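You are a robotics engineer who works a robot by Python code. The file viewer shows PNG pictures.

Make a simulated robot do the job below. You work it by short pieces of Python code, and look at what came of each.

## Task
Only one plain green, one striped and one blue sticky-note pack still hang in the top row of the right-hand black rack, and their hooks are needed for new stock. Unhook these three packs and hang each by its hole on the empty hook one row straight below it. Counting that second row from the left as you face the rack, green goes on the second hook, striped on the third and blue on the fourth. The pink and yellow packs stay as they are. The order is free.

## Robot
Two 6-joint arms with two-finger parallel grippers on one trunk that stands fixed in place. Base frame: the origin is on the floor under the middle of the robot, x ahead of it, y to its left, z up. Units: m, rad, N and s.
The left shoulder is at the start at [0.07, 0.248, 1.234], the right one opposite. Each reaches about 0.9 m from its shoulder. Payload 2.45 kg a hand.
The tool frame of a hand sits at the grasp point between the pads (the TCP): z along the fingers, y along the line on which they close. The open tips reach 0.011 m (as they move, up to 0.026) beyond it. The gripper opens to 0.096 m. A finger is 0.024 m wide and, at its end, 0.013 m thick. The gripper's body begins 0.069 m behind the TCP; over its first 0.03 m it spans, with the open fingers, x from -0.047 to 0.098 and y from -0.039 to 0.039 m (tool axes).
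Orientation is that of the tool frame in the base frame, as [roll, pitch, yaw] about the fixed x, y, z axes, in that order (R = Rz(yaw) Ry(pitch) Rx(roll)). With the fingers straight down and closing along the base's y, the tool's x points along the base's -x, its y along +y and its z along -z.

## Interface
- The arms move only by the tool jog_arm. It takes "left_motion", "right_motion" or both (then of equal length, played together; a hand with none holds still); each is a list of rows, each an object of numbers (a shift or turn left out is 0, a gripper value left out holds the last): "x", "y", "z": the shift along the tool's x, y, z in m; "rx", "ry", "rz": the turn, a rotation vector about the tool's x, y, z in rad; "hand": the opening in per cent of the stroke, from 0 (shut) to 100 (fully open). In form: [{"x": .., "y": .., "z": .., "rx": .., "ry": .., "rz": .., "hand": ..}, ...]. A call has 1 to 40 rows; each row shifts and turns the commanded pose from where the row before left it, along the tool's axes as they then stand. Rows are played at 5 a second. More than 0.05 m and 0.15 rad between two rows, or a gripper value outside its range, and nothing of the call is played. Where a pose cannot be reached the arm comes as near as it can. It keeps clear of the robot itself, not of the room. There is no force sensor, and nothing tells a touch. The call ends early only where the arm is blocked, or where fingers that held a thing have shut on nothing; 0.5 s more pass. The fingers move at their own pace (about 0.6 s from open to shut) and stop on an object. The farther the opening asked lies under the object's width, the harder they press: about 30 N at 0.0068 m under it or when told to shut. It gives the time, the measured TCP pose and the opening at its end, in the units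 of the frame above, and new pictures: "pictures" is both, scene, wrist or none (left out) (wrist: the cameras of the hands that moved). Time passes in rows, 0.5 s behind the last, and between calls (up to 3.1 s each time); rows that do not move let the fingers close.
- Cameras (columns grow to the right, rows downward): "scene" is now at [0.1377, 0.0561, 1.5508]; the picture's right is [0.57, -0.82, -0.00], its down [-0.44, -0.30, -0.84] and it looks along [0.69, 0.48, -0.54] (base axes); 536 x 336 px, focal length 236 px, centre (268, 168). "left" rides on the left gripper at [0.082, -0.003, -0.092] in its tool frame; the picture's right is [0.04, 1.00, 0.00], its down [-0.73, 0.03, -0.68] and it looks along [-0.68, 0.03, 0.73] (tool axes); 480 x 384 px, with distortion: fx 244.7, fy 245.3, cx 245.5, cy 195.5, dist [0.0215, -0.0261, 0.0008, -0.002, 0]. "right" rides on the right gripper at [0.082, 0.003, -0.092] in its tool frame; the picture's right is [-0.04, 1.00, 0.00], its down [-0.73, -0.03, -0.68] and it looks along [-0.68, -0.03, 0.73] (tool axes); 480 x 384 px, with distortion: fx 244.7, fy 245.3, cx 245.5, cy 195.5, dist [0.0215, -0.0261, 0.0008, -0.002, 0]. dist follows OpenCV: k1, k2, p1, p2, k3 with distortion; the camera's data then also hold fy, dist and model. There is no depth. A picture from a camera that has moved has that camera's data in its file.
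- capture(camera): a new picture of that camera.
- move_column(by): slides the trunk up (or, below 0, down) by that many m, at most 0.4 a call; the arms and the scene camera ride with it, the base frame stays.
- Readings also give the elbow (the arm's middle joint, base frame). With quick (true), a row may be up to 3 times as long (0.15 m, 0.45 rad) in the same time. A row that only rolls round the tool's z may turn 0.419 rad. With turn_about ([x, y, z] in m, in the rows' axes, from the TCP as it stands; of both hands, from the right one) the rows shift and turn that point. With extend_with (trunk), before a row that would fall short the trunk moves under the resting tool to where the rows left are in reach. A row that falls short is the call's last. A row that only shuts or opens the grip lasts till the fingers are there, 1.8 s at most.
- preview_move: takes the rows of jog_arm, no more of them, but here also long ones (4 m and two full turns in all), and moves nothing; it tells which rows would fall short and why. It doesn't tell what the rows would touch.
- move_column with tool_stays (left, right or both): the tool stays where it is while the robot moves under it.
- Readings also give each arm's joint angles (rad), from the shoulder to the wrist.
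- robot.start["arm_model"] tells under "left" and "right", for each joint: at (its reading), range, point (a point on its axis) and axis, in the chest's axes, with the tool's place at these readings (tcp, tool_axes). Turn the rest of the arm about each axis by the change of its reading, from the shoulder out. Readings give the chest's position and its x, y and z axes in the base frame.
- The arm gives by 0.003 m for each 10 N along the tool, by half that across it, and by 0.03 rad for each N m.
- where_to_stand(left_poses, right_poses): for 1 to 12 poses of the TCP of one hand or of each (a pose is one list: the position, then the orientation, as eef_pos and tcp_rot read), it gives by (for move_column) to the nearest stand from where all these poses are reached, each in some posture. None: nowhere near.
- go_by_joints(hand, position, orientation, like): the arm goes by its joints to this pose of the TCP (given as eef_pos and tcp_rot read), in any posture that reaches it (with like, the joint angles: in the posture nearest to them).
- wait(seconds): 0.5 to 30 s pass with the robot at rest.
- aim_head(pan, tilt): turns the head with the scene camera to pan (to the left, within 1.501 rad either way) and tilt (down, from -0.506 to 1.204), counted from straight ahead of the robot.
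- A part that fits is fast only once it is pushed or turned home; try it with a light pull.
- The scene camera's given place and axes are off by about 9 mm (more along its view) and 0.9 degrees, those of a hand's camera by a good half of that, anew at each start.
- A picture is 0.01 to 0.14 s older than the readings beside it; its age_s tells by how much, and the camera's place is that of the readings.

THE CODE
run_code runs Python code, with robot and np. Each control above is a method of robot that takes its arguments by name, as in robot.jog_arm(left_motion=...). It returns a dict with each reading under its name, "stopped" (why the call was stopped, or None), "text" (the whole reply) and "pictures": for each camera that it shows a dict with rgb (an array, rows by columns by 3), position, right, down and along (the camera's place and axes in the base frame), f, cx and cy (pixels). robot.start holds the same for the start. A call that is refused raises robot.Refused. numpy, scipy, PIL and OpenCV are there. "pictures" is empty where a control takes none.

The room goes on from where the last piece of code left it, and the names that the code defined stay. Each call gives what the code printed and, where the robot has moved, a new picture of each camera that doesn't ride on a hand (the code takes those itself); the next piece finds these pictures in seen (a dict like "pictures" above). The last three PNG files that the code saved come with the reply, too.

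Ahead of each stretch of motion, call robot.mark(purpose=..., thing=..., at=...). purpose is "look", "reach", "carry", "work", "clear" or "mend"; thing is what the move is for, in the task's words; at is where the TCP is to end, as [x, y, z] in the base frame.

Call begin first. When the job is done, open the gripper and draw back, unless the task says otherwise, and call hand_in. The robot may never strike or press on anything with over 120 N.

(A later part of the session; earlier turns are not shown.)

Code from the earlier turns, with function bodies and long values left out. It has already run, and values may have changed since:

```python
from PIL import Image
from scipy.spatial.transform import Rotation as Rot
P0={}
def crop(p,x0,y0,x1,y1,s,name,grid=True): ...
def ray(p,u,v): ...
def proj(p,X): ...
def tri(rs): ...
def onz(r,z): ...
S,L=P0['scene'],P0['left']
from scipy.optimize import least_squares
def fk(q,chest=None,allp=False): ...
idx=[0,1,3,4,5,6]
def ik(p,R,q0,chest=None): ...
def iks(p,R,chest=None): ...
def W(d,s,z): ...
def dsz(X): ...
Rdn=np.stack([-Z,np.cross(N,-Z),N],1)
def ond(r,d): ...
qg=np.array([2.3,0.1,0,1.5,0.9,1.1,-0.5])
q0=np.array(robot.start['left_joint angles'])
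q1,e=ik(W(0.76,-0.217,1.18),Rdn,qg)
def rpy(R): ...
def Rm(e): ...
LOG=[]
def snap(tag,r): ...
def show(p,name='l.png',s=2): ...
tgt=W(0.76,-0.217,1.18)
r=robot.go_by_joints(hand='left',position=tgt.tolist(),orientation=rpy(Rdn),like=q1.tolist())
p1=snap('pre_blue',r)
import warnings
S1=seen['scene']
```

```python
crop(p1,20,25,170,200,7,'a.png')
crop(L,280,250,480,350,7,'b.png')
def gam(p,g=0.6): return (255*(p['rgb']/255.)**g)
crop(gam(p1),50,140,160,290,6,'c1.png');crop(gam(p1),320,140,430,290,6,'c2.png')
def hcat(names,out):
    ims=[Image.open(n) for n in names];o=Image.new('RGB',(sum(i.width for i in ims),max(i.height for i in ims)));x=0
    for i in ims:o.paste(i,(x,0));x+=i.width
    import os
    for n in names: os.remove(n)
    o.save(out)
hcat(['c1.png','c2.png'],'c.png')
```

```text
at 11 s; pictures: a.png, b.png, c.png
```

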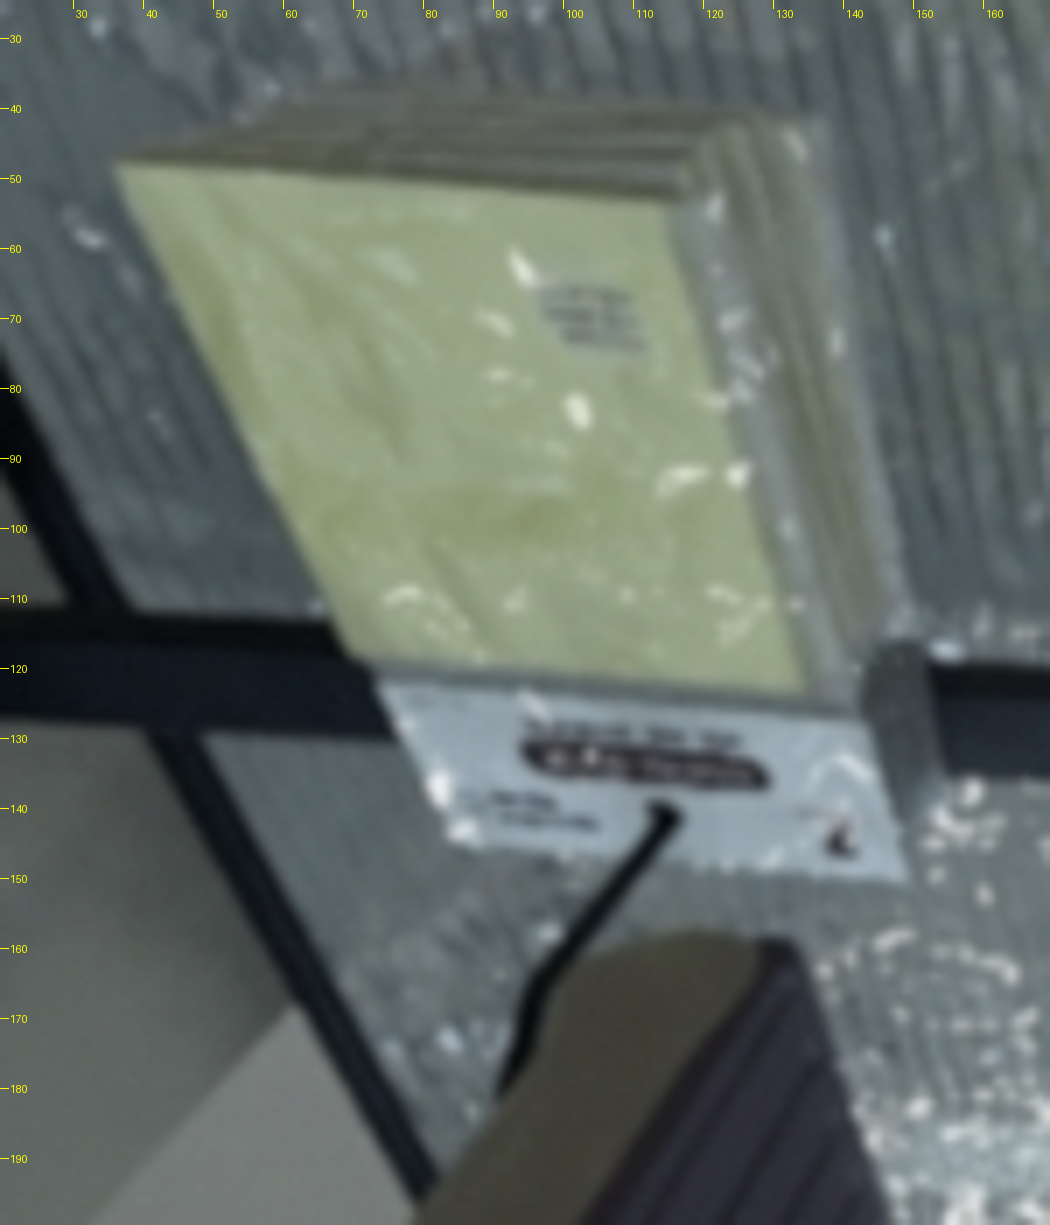

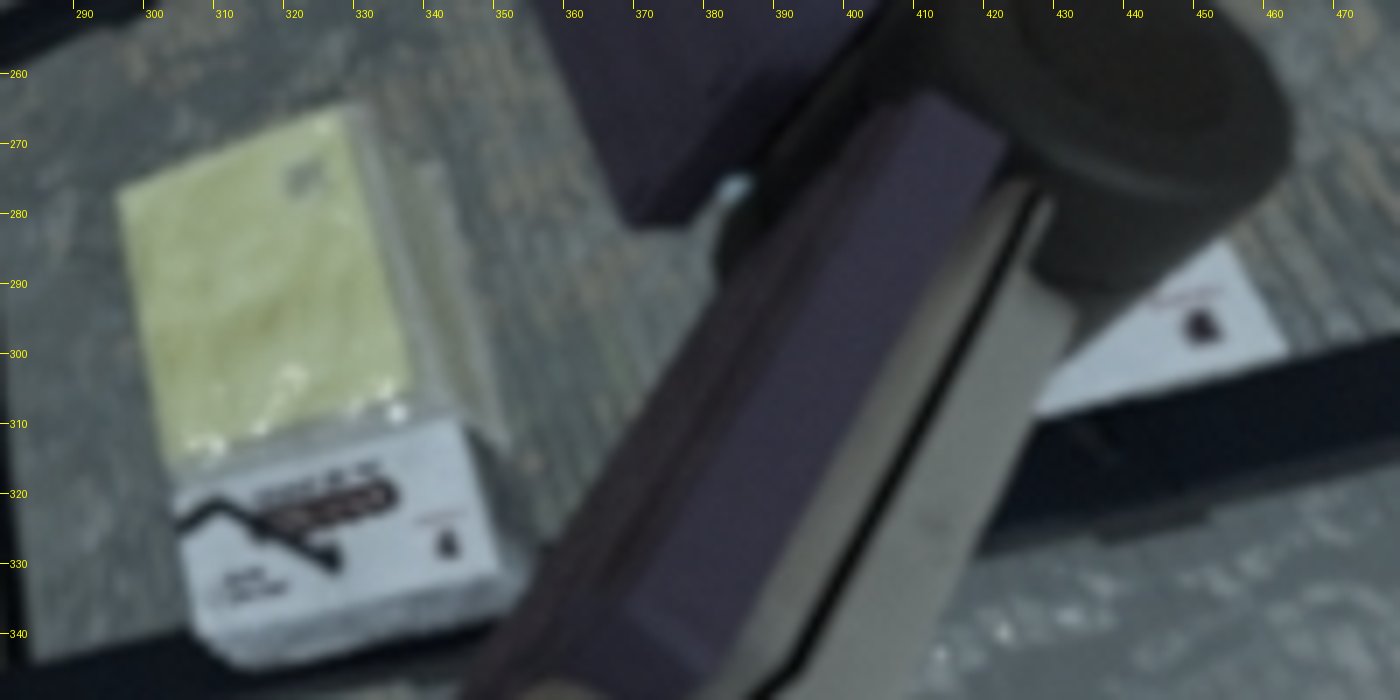

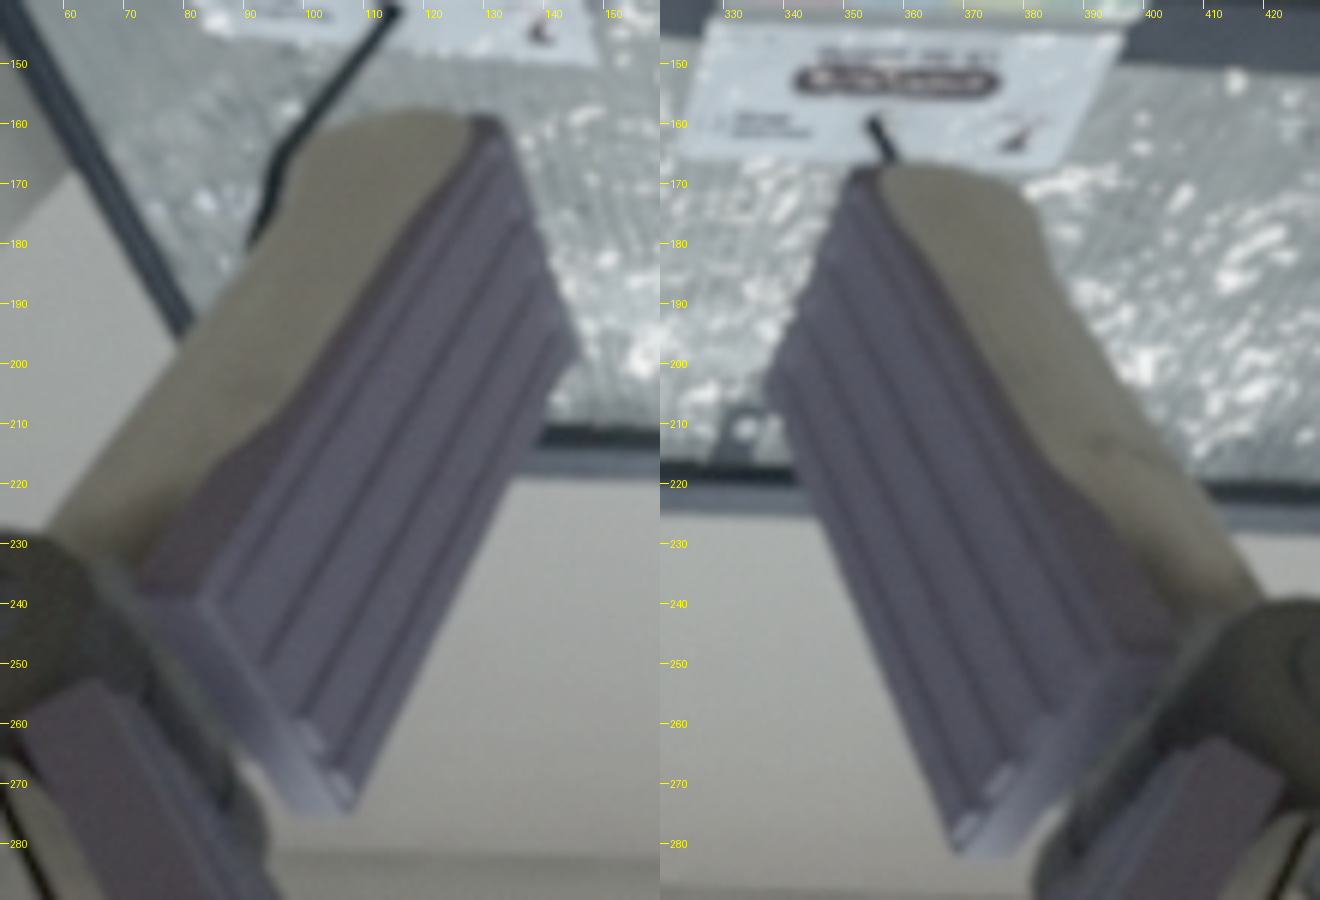

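```python
C0=np.array([0.082,-0.003,-0.092])
def camR(p): return np.stack([p['right'],p['down'],p['along']],1)
def orth(M): u,_,v=np.linalg.svd(M);return u@v
RC0=orth(np.array([[0.0385,-0.7336,-0.6784],[0.9993,0.028,0.0264],[0,-0.679,0.7341]]))
def fix(p,dl):
    R=orth(camR(p));R2=R@Rot.from_rotvec(dl[3:6]).as_matrix()
    q=dict(p);q['position']=p['position']+R@dl[:3];q['right'],q['down'],q['along']=R2.T;return q
TOOLCAM=dict(p1);TOOLCAM['position']=C0;TOOLCAM['right'],TOOLCAM['down'],TOOLCAM['along']=RC0.T
VIEWS={'S':S,'S1':S1,'L':L,'p1':p1}
OBS={
'h5base':{'S':(318.5,158),'L':(294,244.5)},'h5tip':{'S':(327,167.5),'L':(268.5,228)},'h3base':{'S':(236.8,165),'L':(446.5,167)},'h3tip':{'S':(238,177),'L':(435.5,134)},'h4tip':{'S':(284.5,172),'L':(336.5,190)},
'yBL':{'S':(303,138.7),'L':(328.3,264.7),'p1':(113.8,53.3)},'yBR':{'S':(321.5,138),'L':(296,277),'p1':(35.8,48)},
'ylogo':{'S':(306.3,110.6),'L':(343.4,327.6),'p1':(139.6,144.8)},'yTL':{'L':(351,330.8),'p1':(149.5,150.5)},
'ytext':{'L':(323,275.5),'p1':(104,70.2)},'ybend':{'L':(310.5,321.5),'p1':(96.5,166)},
'blogo':{'S':(264,113.3),'L':(451.2,296.4),'p1':(266,158.6)},'bTL':{'S':(260.5,111.5),'L':(463.8,299.7),'p1':(274.3,163.8)},
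'bBL':{'S':(261.8,142),'p1':(285,66.5)},'bBR':{'S':(282.3,141.3),'p1':(205.5,61.5)},
'sBL':{'S':(222.3,144.3),'p1':(432.5,75.8)},'sBR':{'S':(243.5,142.2),'L':(466,212),'p1':(354.5,72.2)},
'slogo':{'S':(221.7,115.3),'p1':(378.8,163)},'sTL':{'S':(218.3,112.8),'p1':(385.3,168)},'sTR':{'S':(242.7,111),'p1':(322,165.8)},
'gTR':{'S1':(190.8,112.3),'p1':(447.5,171.3)},
'foot':{'S':(322.5,301.5),'L':(239.5,94.5)},'foot2':{'S':(312,281),'L':(259,111)},
}
FING=[(133.5,160.5),(146,198),(84.5,238.5),(108.5,274.5),(350,169),(336.5,204),(393,250),(368,281.5)]
def BA(verbose=True):
    global DL,DS,PT
    names=list(OBS)
    X0=[tri([ray(VIEWS[v],*uv) for v,uv in OBS[n].items()])[0] for n in names]
    def f(x):
        dl,ds,fp=x[:6],x[6:12],x[12:15];X=x[15:].reshape(-1,3)
        V={k:fix(p,ds if k[0]=='S' else dl) for k,p in VIEWS.items()}
        res=[dl/[.005,.005,.015,.009,.009,.009],ds/[.009,.009,.025,.016,.016,.016],(fp-[.011,.0105,-.027])/[.001,.001,.01]]
        w,zt,zb=fp
        F=np.array([[a*w,y,z] for y in(-.048,.048) for z in(zt,zb) for a in(1,-1)])
        res.append((proj(fix(TOOLCAM,dl),F)-FING).ravel()/1.2)
        for n,x_ in zip(names,X):
            for v,uv in OBS[n].items(): res.append((proj(V[v],x_)[0]-uv)/0.6)
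        return np.concatenate(res)
    r=least_squares(f,np.r_[np.zeros(12),.011,.0105,-.027,np.ravel(X0)],loss='soft_l1',x_scale=0.01)
    DL,DS=r.x[:6],r.x[6:12];PT=dict(zip(names,r.x[15:].reshape(-1,3)))
    sd=np.sqrt(np.diag(np.linalg.inv(r.jac.T@r.jac)))
    print('DL',DL,sd[:6]);print('DS',DS,sd[6:12]);print(r.x[12:15],'cost',r.cost,'finger res',np.round(r.fun[15:31]*1.2,1))
    if verbose:
        for n in names: print(n,dsz(PT[n]),{v:np.round(proj(fix(VIEWS[v],DS if v[0]=='S' else DL),PT[n])[0]-uv,1).tolist() for v,uv in OBS[n].items()})
BA()
```

```text
DL [ 0.0016 -0.003   0.015  -0.0005 -0.0036 -0.0059] [0.0006 0.0013 0.001  0.0064 0.0044 0.0019]
DS [-0.0028 -0.0095 -0.0048  0.0089  0.0064 -0.0076] [0.0065 0.0099 0.0071 0.0115 0.0073 0.0055]
[ 0.0108  0.0094 -0.0328] cost 10.089212787886368 finger res [-0.7 -0.1 -1.3 -1.3  0.9  1.1  0.4  1.1  1.2 -0.4  0.5 -0.9 -0.5 -1.5
 -1.   0.6]
h5base [ 1.002  -0.4431  1.0432] {'S': [-0.3, 0.1], 'L': [-0.1, 0.1]}
h5tip [ 0.8731 -0.4277  1.0744] {'S': [0.1, -0.0], 'L': [0.0, -0.0]}
h3base [ 0.9747 -0.0805  1.0589] {'S': [0.2, 0.2], 'L': [0.1, 0.0]}
h3tip [ 0.8815 -0.0775  1.0638] {'S': [-0.2, -0.2], 'L': [-0.1, -0.0]}
h4tip [ 0.8812 -0.2593  1.0659] {'S': [0.4, 0.1], 'L': [0.2, -0.0]}
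yBL [ 0.9447 -0.3438  1.1703] {'S': [0.2, 0.4], 'L': [-0.5, 0.2], 'p1': [0.3, -0.0]}
yBR [ 0.946  -0.419   1.1681] {'S': [-0.3, 0.1], 'L': [0.2, 0.1], 'p1': [-0.1, 0.0]}
ylogo [ 0.9589 -0.3515  1.2792] {'S': [0.2, 0.1], 'L': [0.2, -0.0], 'p1': [-0.0, 0.0]}
yTL [ 0.9583 -0.3403  1.2868] {'L': [-0.0, 0.0], 'p1': [0.0, -0.0]}
ytext [ 0.9462 -0.3594  1.1865] {'L': [0.0, -0.0], 'p1': [-0.0, 0.0]}
ybend [ 0.9064 -0.3819  1.2764] {'L': [0.3, -0.0], 'p1': [-0.2, 0.0]}
blogo [ 0.9449 -0.1873  1.2828] {'S': [-0.3, -0.0], 'L': [-0.3, 0.1], 'p1': [0.2, 0.0]}
bTL [ 0.9453 -0.1759  1.2906] {'S': [0.1, -0.3], 'L': [0.0, -0.1], 'p1': [-0.0, -0.0]}
bBL [ 0.9398 -0.18    1.1733] {'S': [0.3, -0.1], 'p1': [0.1, -0.0]}
bBR [ 0.9359 -0.2558  1.1714] {'S': [-0.5, 0.0], 'p1': [-0.1, 0.0]}
sBL [ 0.942  -0.0321  1.1751] {'S': [0.2, -0.3], 'p1': [0.1, -0.0]}
sBR [ 0.9448 -0.1096  1.1767] {'S': [-0.1, -0.4], 'L': [-0.1, 0.0], 'p1': [0.1, -0.0]}
slogo [ 0.9464 -0.0404  1.2836] {'S': [0.3, -0.2], 'p1': [0.1, -0.0]}
sTL [ 0.9473 -0.0282  1.2917] {'S': [-0.2, 0.1], 'p1': [-0.1, 0.0]}
sTR [ 0.9486 -0.112   1.2932] {'S': [-0.3, 0.2], 'p1': [-0.1, 0.0]}
gTR [0.9527 0.0627 1.2964] {'S1': [-0.1, 0.1], 'p1': [-0.0, 0.0]}
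foot [ 0.8584 -0.5358  0.1057] {'S': [0.1, -0.0], 'L': [0.1, -0.0]}
foot2 [ 0.9971 -0.5171  0.1073] {'S': [0.2, -0.0], 'L': [0.1, -0.1]}
at 11 s; pictures: none, as the robot has not moved
```

```python
CMD={'p':tgt.copy(),'R':Rdn.copy()}
def rows_for(path,hand=None):
    # path: list of (p,R) absolute commanded poses
    rows=[];p,R=CMD['p'],CMD['R']
    for i,(p2,R2) in enumerate(path):
        d=R.T@(p2-p);rv=Rot.from_matrix(R.T@R2).as_rotvec()
        row=dict(x=float(d[0]),y=float(d[1]),z=float(d[2]),rx=float(rv[0]),ry=float(rv[1]),rz=float(rv[2]))
        if hand is not None: row['hand']=float(hand)
        rows.append(row);p,R=p2,R2
    return rows
def path_via(ps,R2=None,step=0.025,ease=True):
    P=np.array([CMD['p']]+list(ps));R2=CMD['R'] if R2 is None else R2
    c=np.r_[0,np.cumsum(np.linalg.norm(np.diff(P,axis=0),axis=1))]
    rv=Rot.from_matrix(CMD['R'].T@R2).as_rotvec()
    n=int(max(1,np.ceil(c[-1]/step*(1.3 if ease else 1)),np.ceil(np.linalg.norm(rv)/0.08)))
    t=np.arange(1,n+1)/n
    if ease: t=0.5*t+0.5*(3*t**2-2*t**3)
    return [(np.array([np.interp(u*c[-1],c,P[:,k]) for k in range(3)]),CMD['R']@Rot.from_rotvec(rv*u).as_matrix()) for u in t]
def status(r):
    R=Rm(r['left_tcp_rot'])
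    print('t',r['clock'],'stopped',r['stopped'],'tcp',dsz(r['left_eef_pos']),'cmd',dsz(CMD['p']),'roterr',Rot.from_matrix(CMD['R'].T@R).as_rotvec(),'gap',r['left_finger_gap'],'chest',r['chest position'],'q',r['left_joint angles'])
def play(path,hand=None,**kw):
    r=robot.jog_arm(left_motion=rows_for(path,hand),**kw)
    CMD['p'],CMD['R']=path[-1];status(r)
    if r['stopped']: print(r['text'])
    return r
r=play(path_via([W(0.86,-0.217,1.205)],step=0.03))
p2=snap('mid_blue',r);show(p2,'l.png');crop(p2,170,20,330,260,5,'a.png')
```

```text
t 12.3 stopped None tcp [ 0.8594 -0.2184  1.2033] cmd [ 0.86  -0.217  1.205] roterr [0.0004 0.0023 0.003 ] gap 0.0961 chest [0.0045, -0.0003, 1.2343] q [2.196, 0.14, 0.0, 1.503, 0.771, 1.096, -0.522]
at 12 s; pictures: scene, l.png, a.png
```

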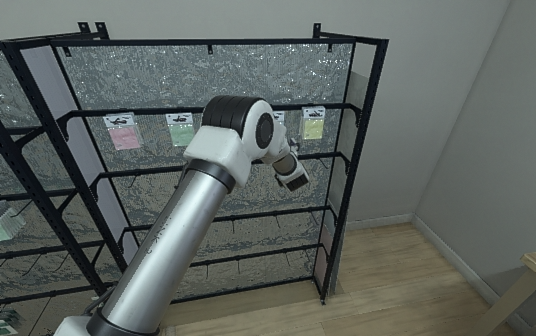

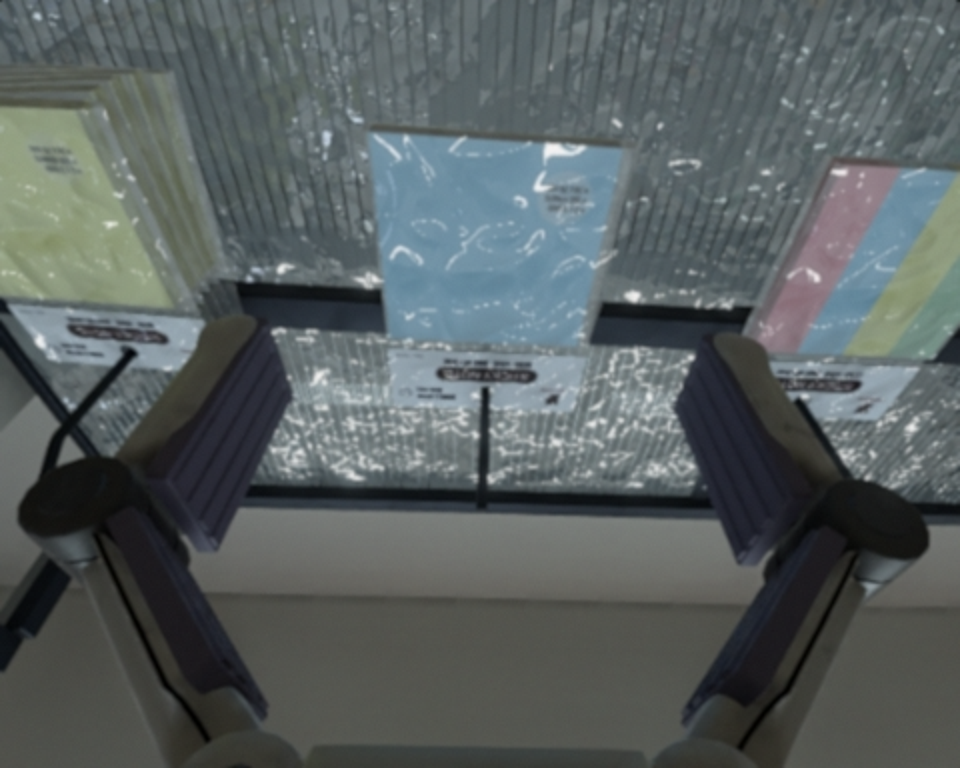

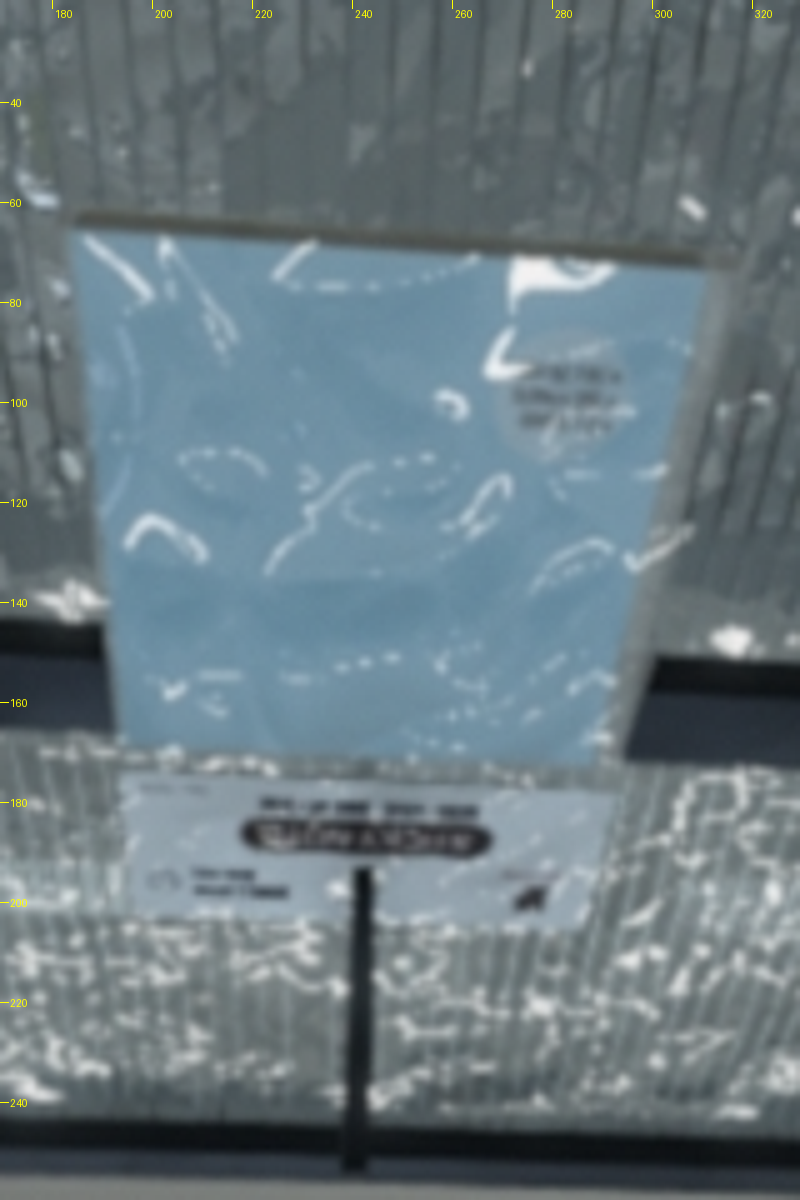

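```python
crop(p2,0,30,130,250,6,'a.png');crop(p2,360,65,480,260,6,'b.png');crop(p2,180,150,310,265,9,'c.png')
print(p2['R'].T@(p2['position']-p2['tcp']),dsz(p2['position']-p1['position']),Rot.from_matrix(orth(camR(p2))@orth(camR(p1)).T).as_rotvec())
```

```text
[ 0.0818 -0.0028 -0.0895] [ 0.101  -0.0012  0.0237] [0.0003 0.0016 0.0053]
at 12 s; pictures: a.png, b.png, c.png
```

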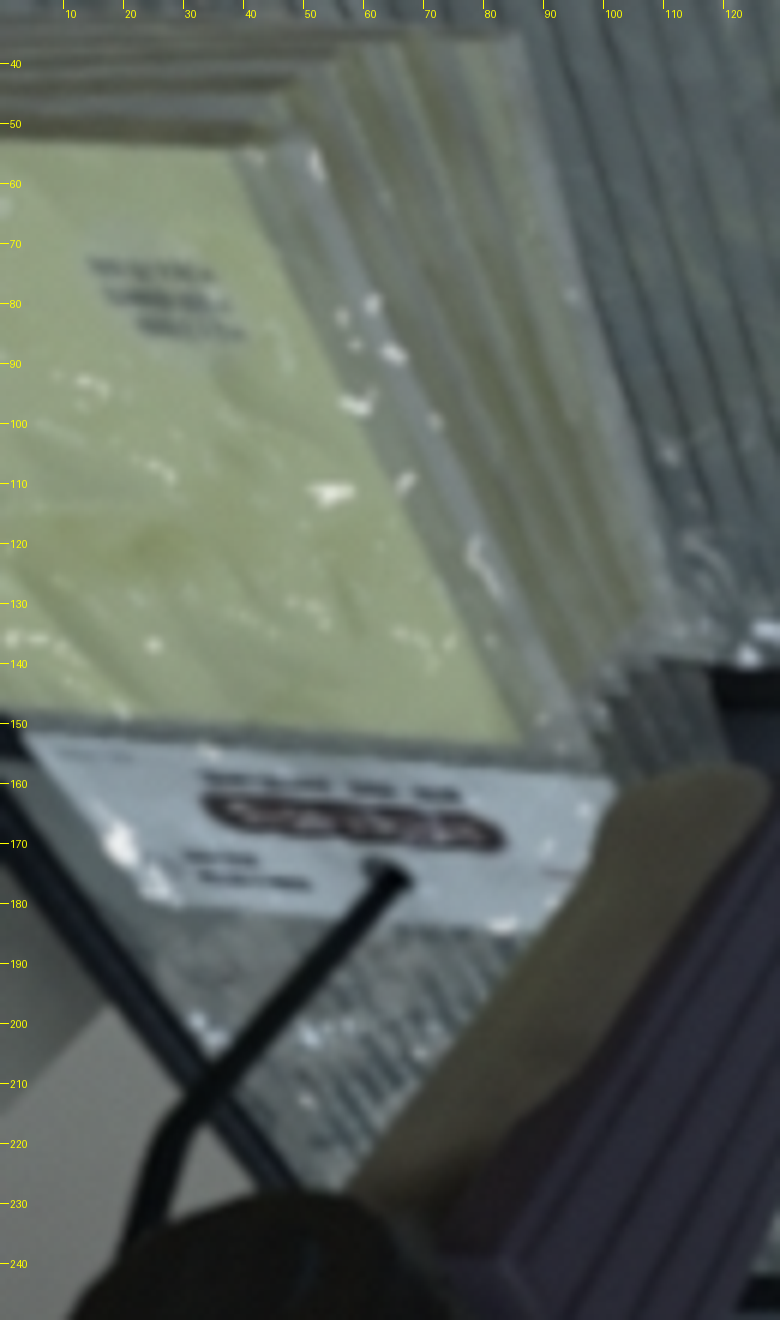

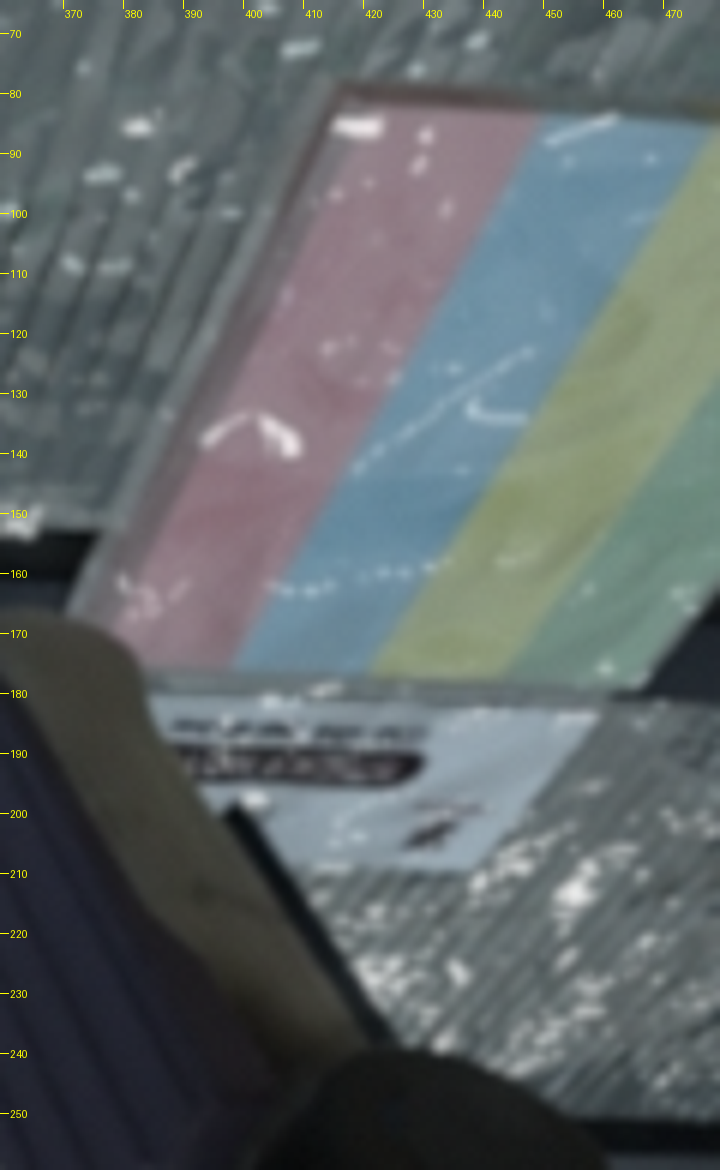

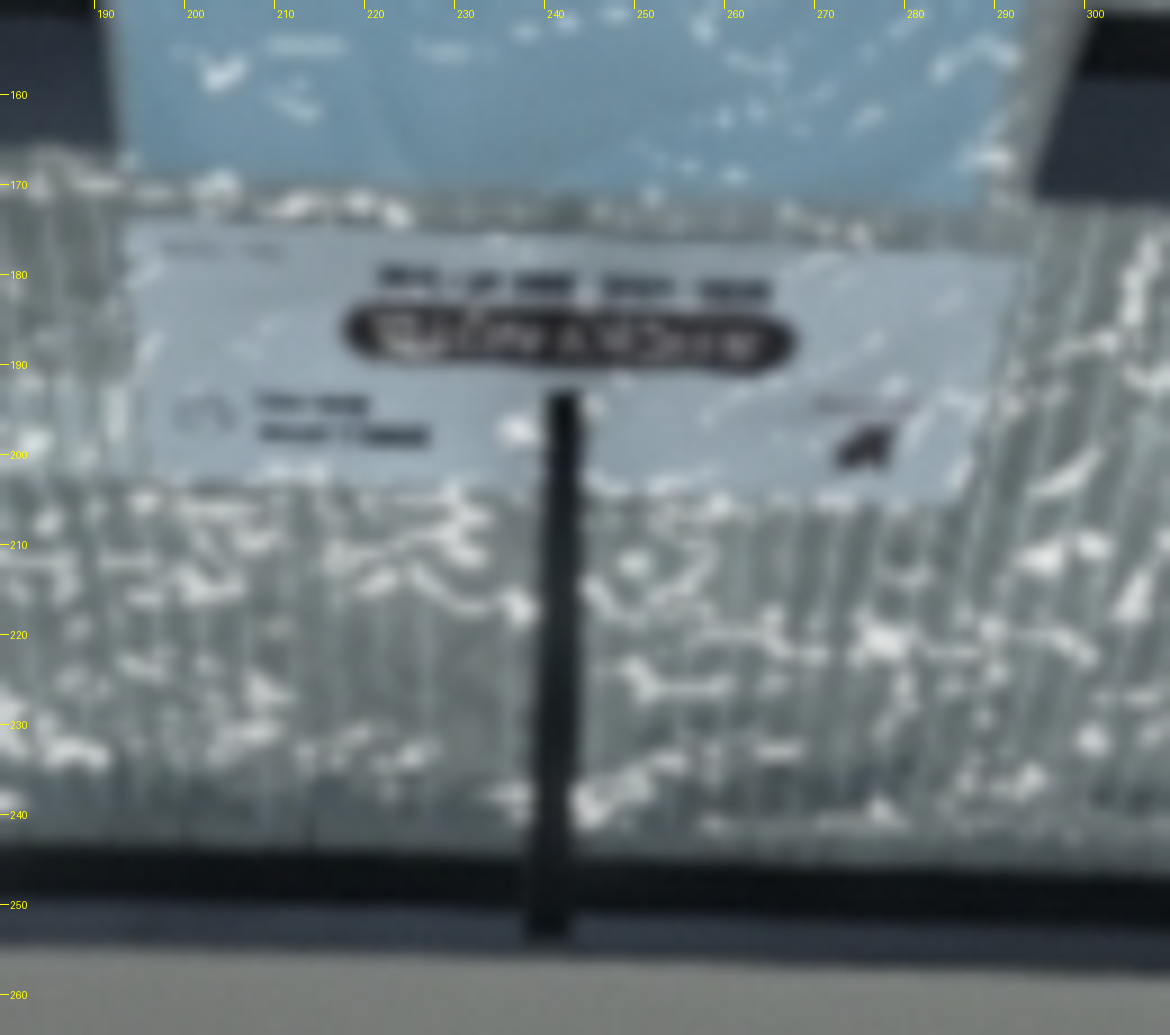

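```python
VIEWS['p2']=p2
def add(n,**k): OBS.setdefault(n,{}).update(k)
add('yBL',p2=(37.2,54.3));add('ytext',p2=(27.5,79.5));add('ybend',p2=(28.3,219));add('ypTL',p1=(135,123.7),p2=(87.3,153.5))
add('yhBR',p1=(72.5,121),p2=(2.8,151),L=(304,318.7));add('ywire',p1=(115,141.2),p2=(65,176),L=(327,330))
add('yovL',p1=(129.7,135.8),p2=(84,169.5));add('yovR',p1=(93.8,132),p2=(33,163.3))
add('blogo',p2=(275.8,199.4));add('bTL',p2=(286.2,205.5));add('bBL',p2=(310.7,73));add('bBR',p2=(184.5,64.7))
add('bovL',p1=(260.2,149),p2=(268,187.6));add('bovR',p1=(225,147.3),p2=(217.6,186));add('btip',p1=(240.6,190),p2=(240.3,253))
add('bhBL',p1=(278,141),p2=(293.5,178));add('bhBR',p1=(207.8,137.3),p2=(193.5,174));add('bpTL',p1=(274.5,136.8),p2=(288,172.7))
add('btext',p1=(268,83.2),p2=(283,99.3));add('bwire',p1=(242.2,155),p2=(242.1,194.6))
add('slogo',p2=(430.8,203.7));add('sTL',p2=(438,209.6));add('sovL',p1=(376.5,153.5),p2=(430.3,192));add('shBL',p1=(398,144.7),p2=(460,182.7))
add('s1b',p1=(375,73),p2=(449.7,83.5));add('s1t',p1=(351,140.5),p2=(397.7,176.5));add('s2t',p1=(367,141),p2=(420.5,177.5));add('s3t',p1=(382.5,141.5),p2=(442,178.3))
add('swire',p1=(355,160),p2=(398.8,200.3))
for k in ('foot','foot2'): OBS.pop(k)
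BA()
```

```text
DL [ 0.0005 -0.0031  0.0143 -0.0035  0.0055 -0.003 ] [0.0003 0.0007 0.0006 0.0018 0.0022 0.0013]
DS [-0.0002 -0.0039 -0.0156  0.0161 -0.0006 -0.006 ] [0.0069 0.0085 0.0062 0.0096 0.0075 0.0048]
[ 0.0109  0.009  -0.0335] cost 25.13118153751139 finger res [-0.6  0.2 -1.3 -0.9  1.9  2.5  1.3  2.4  0.7 -0.5 -0.2 -1.  -0.4 -1.7
 -1.1  0.3]
h5base [ 1.0162 -0.4461  1.0376] {'S': [-0.3, 0.1], 'L': [-0.1, 0.1]}
h5tip [ 0.8843 -0.4313  1.0682] {'S': [0.0, -0.0], 'L': [0.0, -0.0]}
h3base [ 0.9875 -0.0751  1.0543] {'S': [0.2, 0.2], 'L': [0.1, 0.0]}
h3tip [ 0.8918 -0.0725  1.0586] {'S': [-0.2, -0.2], 'L': [-0.1, -0.0]}
h4tip [ 0.8921 -0.2587  1.0601] {'S': [0.3, 0.0], 'L': [0.1, -0.0]}
yBL [ 0.9483 -0.3435  1.1718] {'S': [0.4, 0.2], 'L': [-1.2, 0.2], 'p1': [0.6, -0.0], 'p2': [-0.0, -0.0]}
yBR [ 0.9491 -0.4187  1.1695] {'S': [-0.2, 0.1], 'L': [-0.4, 0.1], 'p1': [0.1, -0.0]}
ylogo [ 0.9619 -0.3507  1.2817] {'S': [0.2, 0.1], 'L': [0.0, 0.0], 'p1': [0.1, -0.0]}
yTL [ 0.9613 -0.3394  1.2894] {'L': [-0.1, 0.0], 'p1': [0.1, -0.0]}
ytext [ 0.9507 -0.3594  1.1879] {'L': [-0.4, 0.2], 'p1': [0.4, -0.5], 'p2': [-0.1, 0.2]}
ybend [ 0.9097 -0.3815  1.2786] {'L': [0.3, 0.2], 'p1': [0.3, -0.4], 'p2': [-0.3, 0.2]}
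blogo [ 0.9475 -0.1849  1.2856] {'S': [-0.1, -0.0], 'L': [0.1, -0.1], 'p1': [0.2, 0.1], 'p2': [-0.2, -0.0]}
bTL [ 0.9478 -0.1737  1.2936] {'S': [0.2, -0.2], 'L': [0.3, -0.3], 'p1': [-0.3, 0.1], 'p2': [-0.0, -0.1]}
bBL [ 0.9435 -0.1777  1.1745] {'S': [0.6, -0.2], 'p1': [0.2, -0.1], 'p2': [-0.0, 0.0]}
bBR [ 0.9416 -0.2542  1.1728] {'S': [-0.4, -0.3], 'p1': [0.9, -0.5], 'p2': [-0.4, 0.2]}
sBL [ 0.9458 -0.0263  1.1761] {'S': [0.2, -0.2], 'p1': [0.1, -0.0]}
sBR [ 0.9491 -0.1059  1.178 ] {'S': [0.0, -0.5], 'L': [0.1, -0.5], 'p1': [-0.2, -0.0]}
slogo [ 0.949  -0.0349  1.2865] {'S': [0.2, -0.1], 'p1': [0.1, -0.0], 'p2': [-0.0, -0.0]}
sTL [ 0.9496 -0.0226  1.2946] {'S': [-0.3, 0.3], 'p1': [-0.1, 0.1], 'p2': [-0.0, -0.0]}
sTR [ 0.9515 -0.108   1.2963] {'S': [-0.3, 0.2], 'p1': [-0.1, 0.0]}
gTR [0.9546 0.0703 1.2993] {'S1': [-0.3, 0.4], 'p1': [-0.1, 0.0]}
ypTL [ 0.9585 -0.3475  1.2497] {'p1': [-0.2, -0.4], 'p2': [0.2, 0.2]}
yhBR [ 0.9601 -0.4207  1.2507] {'p1': [1.5, -0.2], 'p2': [-1.0, 0.1], 'L': [0.5, 0.4]}
ywire [ 0.9629 -0.3812  1.2783] {'p1': [0.3, -0.0], 'p2': [-0.3, 0.0], 'L': [0.2, 0.1]}
yovL [ 0.9629 -0.3604  1.2698] {'p1': [0.1, 0.2], 'p2': [-0.1, -0.1]}
yovR [ 0.9656 -0.4059  1.2671] {'p1': [-0.2, -0.5], 'p2': [0.2, 0.3]}
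bovL [ 0.9469 -0.1937  1.271 ] {'p1': [0.2, -0.0], 'p2': [-0.1, 0.0]}
bovR [ 0.9458 -0.2382  1.27  ] {'p1': [-0.1, -0.0], 'p2': [0.0, 0.0]}
btip [ 0.8933 -0.2169  1.2934] {'p1': [0.1, -0.0], 'p2': [-0.1, 0.0]}
bhBL [ 0.9447 -0.1735  1.2574] {'p1': [0.0, -0.0], 'p2': [-0.0, 0.0]}
bhBR [ 0.9449 -0.258   1.2567] {'p1': [0.5, 0.1], 'p2': [-0.3, -0.1]}
bpTL [ 0.9458 -0.1786  1.2528] {'p1': [-0.3, 0.1], 'p2': [0.2, -0.1]}
btext [ 0.9374 -0.1934  1.1888] {'p1': [0.1, -0.1], 'p2': [-0.0, 0.0]}
bwire [ 0.9495 -0.2163  1.2828] {'p1': [-0.0, 0.0], 'p2': [0.0, -0.0]}
sovL [ 0.9483 -0.0445  1.2714] {'p1': [0.1, -0.2], 'p2': [-0.1, 0.1]}
shBL [ 0.9505 -0.0212  1.2605] {'p1': [-0.3, 1.0], 'p2': [0.2, -0.5]}
s1b [ 0.9449 -0.0866  1.1766] {'p1': [0.0, -0.0], 'p2': [-0.0, 0.0]}
s1t [ 0.9467 -0.0842  1.2537] {'p1': [0.1, -0.1], 'p2': [-0.0, 0.1]}
s2t [ 0.9454 -0.0652  1.2529] {'p1': [0.0, -0.0], 'p2': [-0.0, 0.0]}
s3t [ 0.9453 -0.0462  1.2528] {'p1': [-0.1, 0.1], 'p2': [0.0, -0.1]}
swire [ 0.9485 -0.0684  1.283 ] {'p1': [0.0, -0.0], 'p2': [-0.0, 0.0]}
at 12 s; pictures: none, as the robot has not moved
```

```python
from scipy.ndimage import map_coordinates,gaussian_filter1d
def gray(p): return p['rgb'].astype(float).mean(2)
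def edgepts(p,a,b,sign,n=30,w=4,img=None):
    g=gray(p) if img is None else img;a=np.array(a,float);b=np.array(b,float);t=(b-a)/np.linalg.norm(b-a);nr=np.array([-t[1],t[0]])
    o=np.arange(-w,w+.01,.1);out=[]
    for u in np.linspace(0,1,n):
        c=a+(b-a)*u;P=c+o[:,None]*nr
        v=map_coordinates(g,[P[:,1],P[:,0]],order=1);dv=gaussian_filter1d(v,7,order=1,mode='nearest')*sign
        out.append(P[np.argmax(dv)])
    return np.array(out)
def plane(p,P):
    D=np.array([ray(p,*uv)[1] for uv in P])
    for k in range(4):
        n=np.linalg.svd(D)[2][2];e=D@n;D=D[np.abs(e)<2*e.std()]
    return n,e.std()*245
def lg(p): return np.log(np.minimum(gray(p),110)+10)
for p,lines in [(p1,[[((15,112),(62,114),-1),((156,120),(203,122),-1),((284,127),(328,130),-1),((408,135),(462,139),-1)],[((15,127),(70,130),1),((156,135),(204,138),1),((282,143),(322,146),1),((400,150),(440,153),1)],[((150,211),(330,217),-1),((420,219),(476,222),-1)],[((145,220),(335,225),1),((425,228),(476,230),1)]]),
  (p2,[[((122,141),(187,144),-1),((303,151),(372,153),-1)],[((138,163),(188,166),1),((300,172),(345,174),1)],[((128,242),(355,248),-1)],[((122,252),(358,259),1)]])]:
    ns=[]
    for ln in lines:
        P=np.vstack([edgepts(p,a,b,sg,img=lg(p)) for a,b,sg in ln]);n,e=plane(fix(p,DL),P);n=dsz(n);n*=np.sign(n[0]);ns.append(n);print(n,e)
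    v=np.linalg.svd(np.array(ns))[2][2];print('dir',v*np.sign(v[1]))
```

```text
[ 0.4507  0.0194 -0.8925] 0.11329411147576589
[ 0.5036  0.0196 -0.8637] 0.10435305951959041
[ 0.7319  0.0009 -0.6814] 0.10764200202808831
[ 0.7554  0.0013 -0.6552] 0.06750039587424148
dir [0.0352 0.9985 0.0411]
[ 0.5262  0.0203 -0.8501] 0.11870934254346692
[ 0.5955  0.0188 -0.8031] 0.2109154759939609
[ 0.811   0.0041 -0.5851] 0.12540340059497168
[ 0.8348  0.004  -0.5505] 0.08107465716638494
dir [0.0209 0.9991 0.0377]
at 12 s; pictures: none, as the robot has not moved
```

```python
def toolpose(p):
    R=orth(camR(p))@RC0.T;return p['position']-R@C0,R
for p in (L,p1,p2):
    t_,R_=toolpose(p);print(dsz(t_),dsz(p['tcp']),Rot.from_matrix(p['R'].T@R_).as_rotvec(),Rot.from_matrix(Rdn.T@R_).as_rotvec())
r=play(path_via([W(0.945,-0.2152,1.208)],step=0.025))
p3=snap('at_blue',r);show(p3,'l.png');crop(p3,130,220,360,360,6,'a.png')
t_,R_=toolpose(p3);print(dsz(t_),Rot.from_matrix(Rdn.T@R_).as_rotvec())
for n in ['bBL','bBR','bovL','bovR','blogo','btip','bwire']: print(n,proj(fix(p3,DL),PT[n]))
```

```text
[ 0.5747 -0.224   1.3541] [ 0.5738 -0.2241  1.3533] [-0.001  -0.0013  0.0003] [0.6124 1.483  0.6135]
[ 0.7608 -0.2172  1.1798] [ 0.7596 -0.217   1.1794] [ 0.0006  0.0014 -0.0002] [0.0058 0.0021 0.0003]
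[ 0.8619 -0.218   1.2034] [ 0.8594 -0.2184  1.2033] [ 0.0001  0.0007 -0.0014] [0.0005 0.0029 0.0016]
t 13.9 stopped None tcp [ 0.9457 -0.2154  1.2092] cmd [ 0.945  -0.2152  1.208 ] roterr [0.0044 0.0004 0.0007] gap 0.0961 chest [0.0045, -0.0001, 1.2343] q [2.059, 0.232, 0.0, 1.141, 0.766, 0.901, -0.668]
[ 0.9465 -0.2151  1.21  ] [0.0001 0.0017 0.001 ]
bBL [[355.3765 129.9158]]
bBR [[124.3953 118.6221]]
bovL [[273.6453 269.4287]]
bovR [[200.8228 268.7619]]
blogo [[284.14   280.6611]]
btip [[232.3193 385.9544]]
bwire [[236.7866 274.6223]]
at 14 s; pictures: scene, l.png, a.png
```

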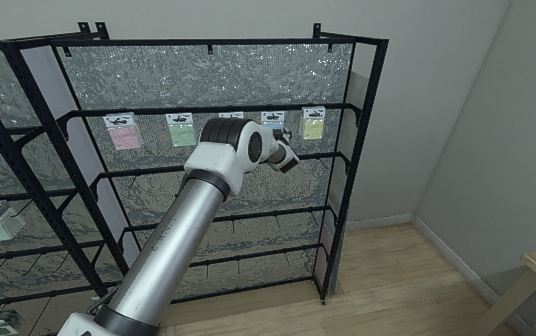

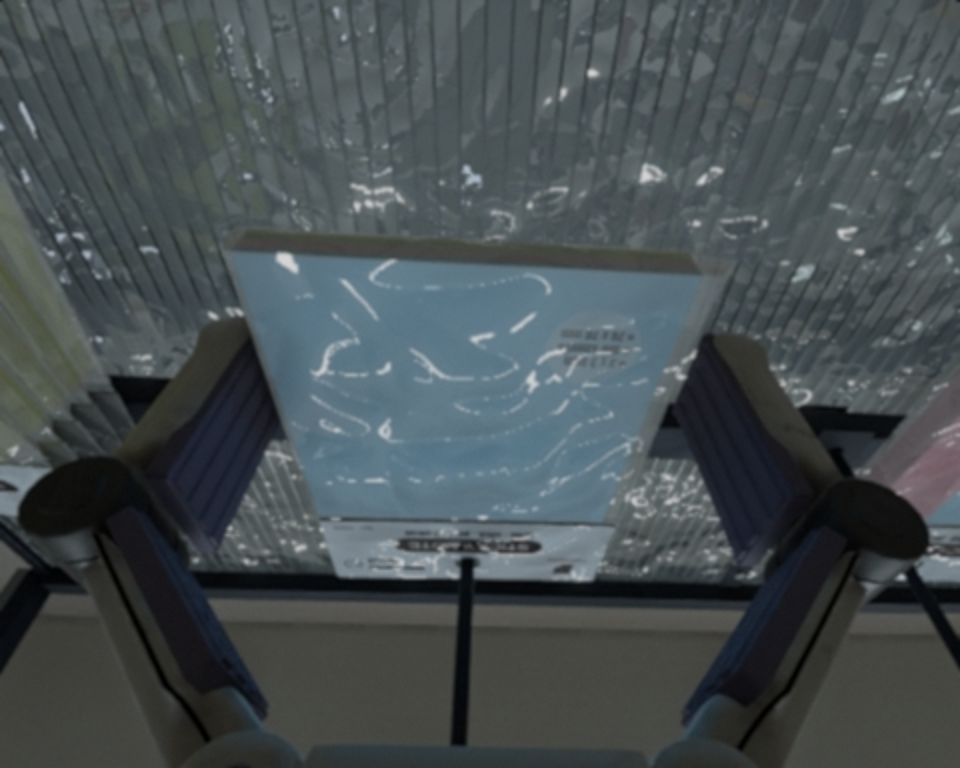

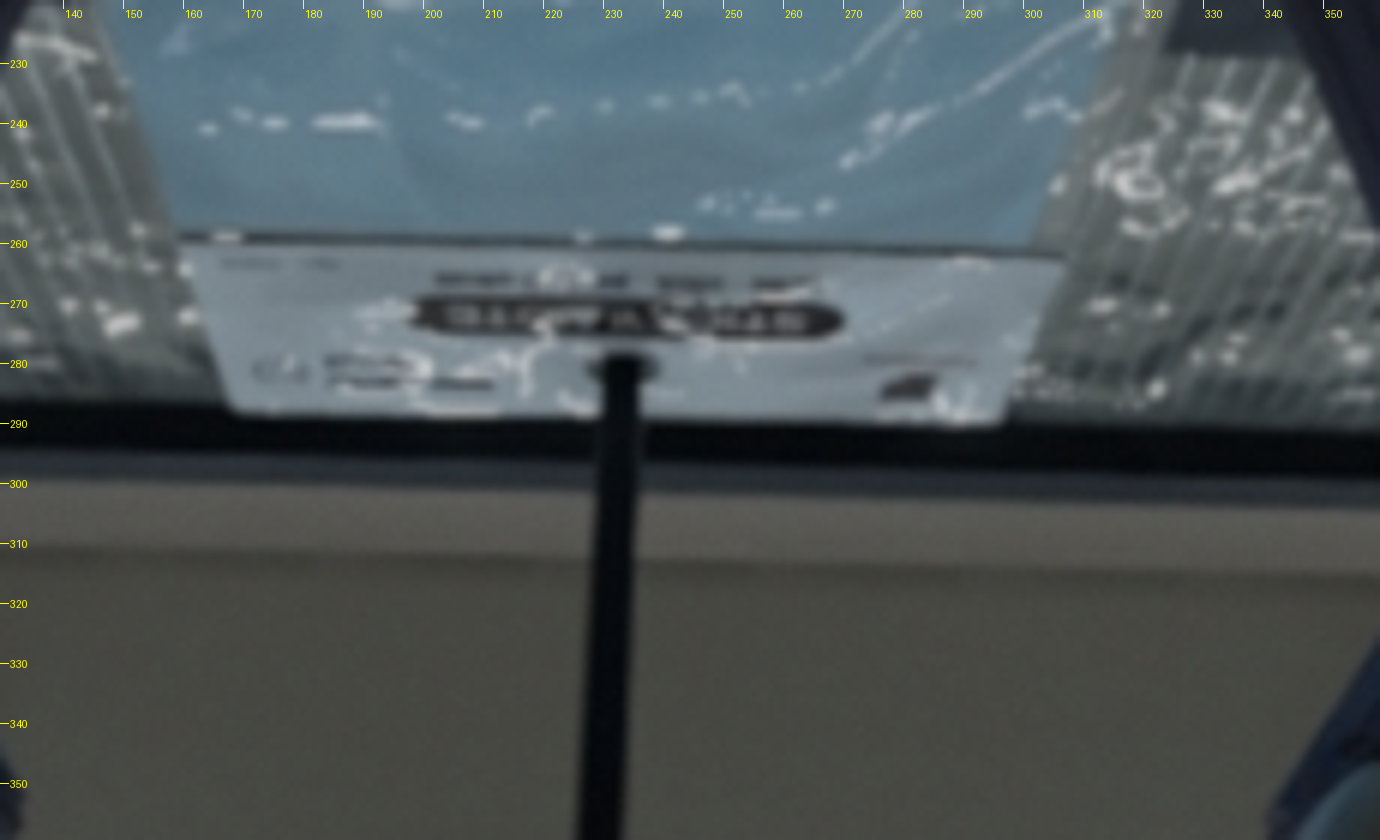

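```python
VIEWS['p3']=p3
add('bovL',p3=(270.5,273));add('bovR',p3=(197,271.6));add('blogo',p3=(281.3,284.3));add('bTL',p3=(296.5,290.3));add('bhBL',p3=(307.3,262.6));add('bhBR',p3=(159.3,259.8));add('bTR',p3=(168,288.8),p2=(196,202.5),p1=(209.3,161))
add('bBL',p3=(352,137));add('bBR',p3=(116.5,125))
def BA(verbose=True,only=None):
    global DL,DS,PT,DV
    from scipy.sparse import lil_matrix
    names=[n for n in OBS if len(OBS[n])>1];hv=[k for k in VIEWS if k[0]!='S'];nv=len(hv)
    X0=[tri([ray(fix(VIEWS[v],DS if v[0]=='S' else DL),*uv) for v,uv in OBS[n].items()])[0] for n in names]
    per={v:([i for i,n in enumerate(names) if v in OBS[n]],np.array([OBS[n][v] for n in names if v in OBS[n]])) for v in VIEWS}
    def f(x):
        dl,ds,fp=x[:6],x[6:12],x[12:15];dv=dict(zip(hv,x[15:15+6*nv].reshape(-1,6)));X=x[15+6*nv:].reshape(-1,3)
        res=[dl/[.005,.005,.015,.009,.009,.009],ds/[.009,.009,.025,.016,.016,.016],(fp-[.011,.0105,-.027])/[.001,.001,.01]]
        w,zt,zb=fp
        F=np.array([[a*w,y,z] for y in(-.048,.048) for z in(zt,zb) for a in(1,-1)])
        res.append((proj(fix(TOOLCAM,dl),F)-FING).ravel()/1.0)
        for k in hv: res.append(dv[k]/[.001,.001,.001,.003,.003,.003])
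        for v,(ii,uv) in per.items():
            if ii: res.append((proj(fix(VIEWS[v],ds if v[0]=='S' else dl+dv[v]),X[ii])-uv).ravel()/0.4)
        return np.concatenate(res)
    r=least_squares(f,np.r_[DL,DS,.011,.0105,-.032,np.zeros(6*nv),np.ravel(X0)],loss='soft_l1',f_scale=2,x_scale=0.01)
    DL,DS=r.x[:6],r.x[6:12];PT=dict(zip(names,r.x[15+6*nv:].reshape(-1,3)));DV=dict(zip(hv,r.x[15:15+6*nv].reshape(-1,6)))
    sd=np.sqrt(np.diag(np.linalg.inv(r.jac.T@r.jac)))
    print('DL',DL,sd[:6]);print('DS',DS,sd[6:12]);print(r.x[12:15],'cost',r.cost,'finger res',np.round(r.fun[15:31],1));print(DV)
    if verbose:
        for n in names:
            if only is None or n[0] in only: print(n,dsz(PT[n]),{v:np.round(proj(VW(v),PT[n])[0]-uv,1).tolist() for v,uv in OBS[n].items()})
def VW(v): return fix(VIEWS[v],DS if v[0]=='S' else DL+DV[v])
BA(only='by')
def intool(v,X):
    t_,R_=toolpose(fix(VIEWS[v],DV[v]));return R_.T@(X-t_)
for n in ['bBL','bBR','bhBL','bhBR','bTL','bTR','bwire','btip']: print(n,intool('p3',PT[n]))
crop(gam(p3),95,100,385,240,5,'a.png')
```

```text
DL [ 0.0016 -0.0036  0.0153 -0.0036 -0.0036 -0.0079] [0.0005 0.0009 0.0008 0.0046 0.0035 0.0026]
DS [-0.0014 -0.0107 -0.0077  0.009   0.0045 -0.0087] [0.0061 0.0075 0.0049 0.0086 0.0068 0.0047]
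[ 0.0108  0.0097 -0.0325] cost 37.077428416924505 finger res [-0.7 -0.3 -1.3 -1.5  1.   1.   0.5  0.9  1.4 -0.1  0.5 -0.6 -0.6 -1.1
 -1.2  0.8]
{'L': array([ 0.0001,  0.0004, -0.0001, -0.0023,  0.0009,  0.0004]), 'p1': array([ 0.0005, -0.0002,  0.0006, -0.0006, -0.0006,  0.0014]), 'p2': array([-0.0006,  0.0008, -0.0006,  0.0001, -0.0008, -0.0002]), 'p3': array([ 0.0002, -0.0007, -0.0005, -0.0001,  0.001 , -0.0009])}
yBL [ 0.9463 -0.3442  1.1717] {'S': [0.2, 0.3], 'L': [-0.6, 0.0], 'p1': [-0.0, 0.2], 'p2': [0.2, -0.1]}
yBR [ 0.9485 -0.42    1.1695] {'S': [-0.3, 0.0], 'L': [0.1, 0.1], 'p1': [-0.1, 0.0]}
ylogo [ 0.9605 -0.3518  1.281 ] {'S': [0.2, 0.1], 'L': [0.0, -0.0], 'p1': [0.0, -0.0]}
yTL [ 0.9599 -0.3405  1.2886] {'L': [-0.1, 0.0], 'p1': [0.1, -0.0]}
ytext [ 0.9486 -0.3601  1.1877] {'L': [0.0, -0.1], 'p1': [-0.2, -0.3], 'p2': [0.1, 0.2]}
ybend [ 0.9079 -0.3823  1.2782] {'L': [0.2, -0.0], 'p1': [-0.1, 0.1], 'p2': [-0.0, -0.0]}
blogo [ 0.9458 -0.187   1.2842] {'S': [-0.3, 0.1], 'L': [-0.1, 0.2], 'p1': [0.2, 0.0], 'p2': [-0.1, -0.1], 'p3': [-0.0, 0.1]}
bTL [ 0.946  -0.1757  1.2919] {'S': [0.1, -0.1], 'L': [-0.0, -0.1], 'p1': [-0.1, 0.1], 'p2': [0.4, 0.0], 'p3': [-0.2, -0.1]}
bBL [ 0.9404 -0.1799  1.1741] {'S': [0.4, 0.0], 'p1': [-0.0, -0.1], 'p2': [0.2, 0.1], 'p3': [-0.1, -0.0]}
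bBR [ 0.9389 -0.255   1.1727] {'S': [-0.8, -0.1], 'p1': [0.8, -0.3], 'p2': [-0.4, 0.4], 'p3': [-0.0, -0.1]}
ypTL [ 0.9539 -0.3469  1.2476] {'p1': [-0.2, -0.3], 'p2': [0.1, 0.2]}
yhBR [ 0.9583 -0.4223  1.2505] {'p1': [0.9, 0.2], 'p2': [-0.6, -0.2], 'L': [0.2, 0.3]}
ywire [ 0.9609 -0.3824  1.2778] {'p1': [0.0, 0.3], 'p2': [0.0, -0.2], 'L': [-0.1, -0.0]}
yovL [ 0.9581 -0.3596  1.2673] {'p1': [0.1, 0.2], 'p2': [-0.1, -0.1]}
yovR [ 0.9605 -0.4045  1.2646] {'p1': [-0.2, -0.4], 'p2': [0.1, 0.3]}
bovL [ 0.9456 -0.1956  1.2701] {'p1': [0.2, -0.0], 'p2': [-0.0, -0.0], 'p3': [-0.1, 0.0]}
bovR [ 0.9448 -0.2398  1.2695] {'p1': [-0.2, 0.1], 'p2': [0.0, -0.2], 'p3': [0.1, 0.1]}
btip [ 0.8918 -0.2181  1.2916] {'p1': [0.1, -0.0], 'p2': [-0.0, 0.0]}
bhBL [ 0.9464 -0.1752  1.2588] {'p1': [-0.1, 0.3], 'p2': [-0.4, -0.2], 'p3': [0.3, -0.0]}
bhBR [ 0.944  -0.2595  1.2565] {'p1': [0.3, 0.3], 'p2': [-0.3, -0.3], 'p3': [0.0, 0.1]}
bpTL [ 0.9446 -0.1806  1.2521] {'p1': [-0.3, 0.1], 'p2': [0.2, -0.1]}
btext [ 0.9372 -0.1949  1.1892] {'p1': [0.0, -0.0], 'p2': [-0.0, 0.0]}
bwire [ 0.9474 -0.2181  1.2812] {'p1': [-0.1, 0.0], 'p2': [0.1, -0.0]}
bTR [ 0.9437 -0.2603  1.2899] {'p3': [0.0, -0.0], 'p2': [0.1, 0.1], 'p1': [-0.2, -0.1]}
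bBL [ 0.035   0.0349 -0.0062]
bBR [ 0.0365 -0.0402 -0.0077]
bhBL [-0.0497  0.0396 -0.0003]
bhBR [-0.0473 -0.0447 -0.0027]
bTL [-0.0828  0.039  -0.0008]
bTR [-0.0808 -0.0455 -0.003 ]
bwire [-0.0721 -0.0033  0.0006]
btip [-0.0824 -0.0034 -0.055 ]
at 14 s; pictures: a.png
```

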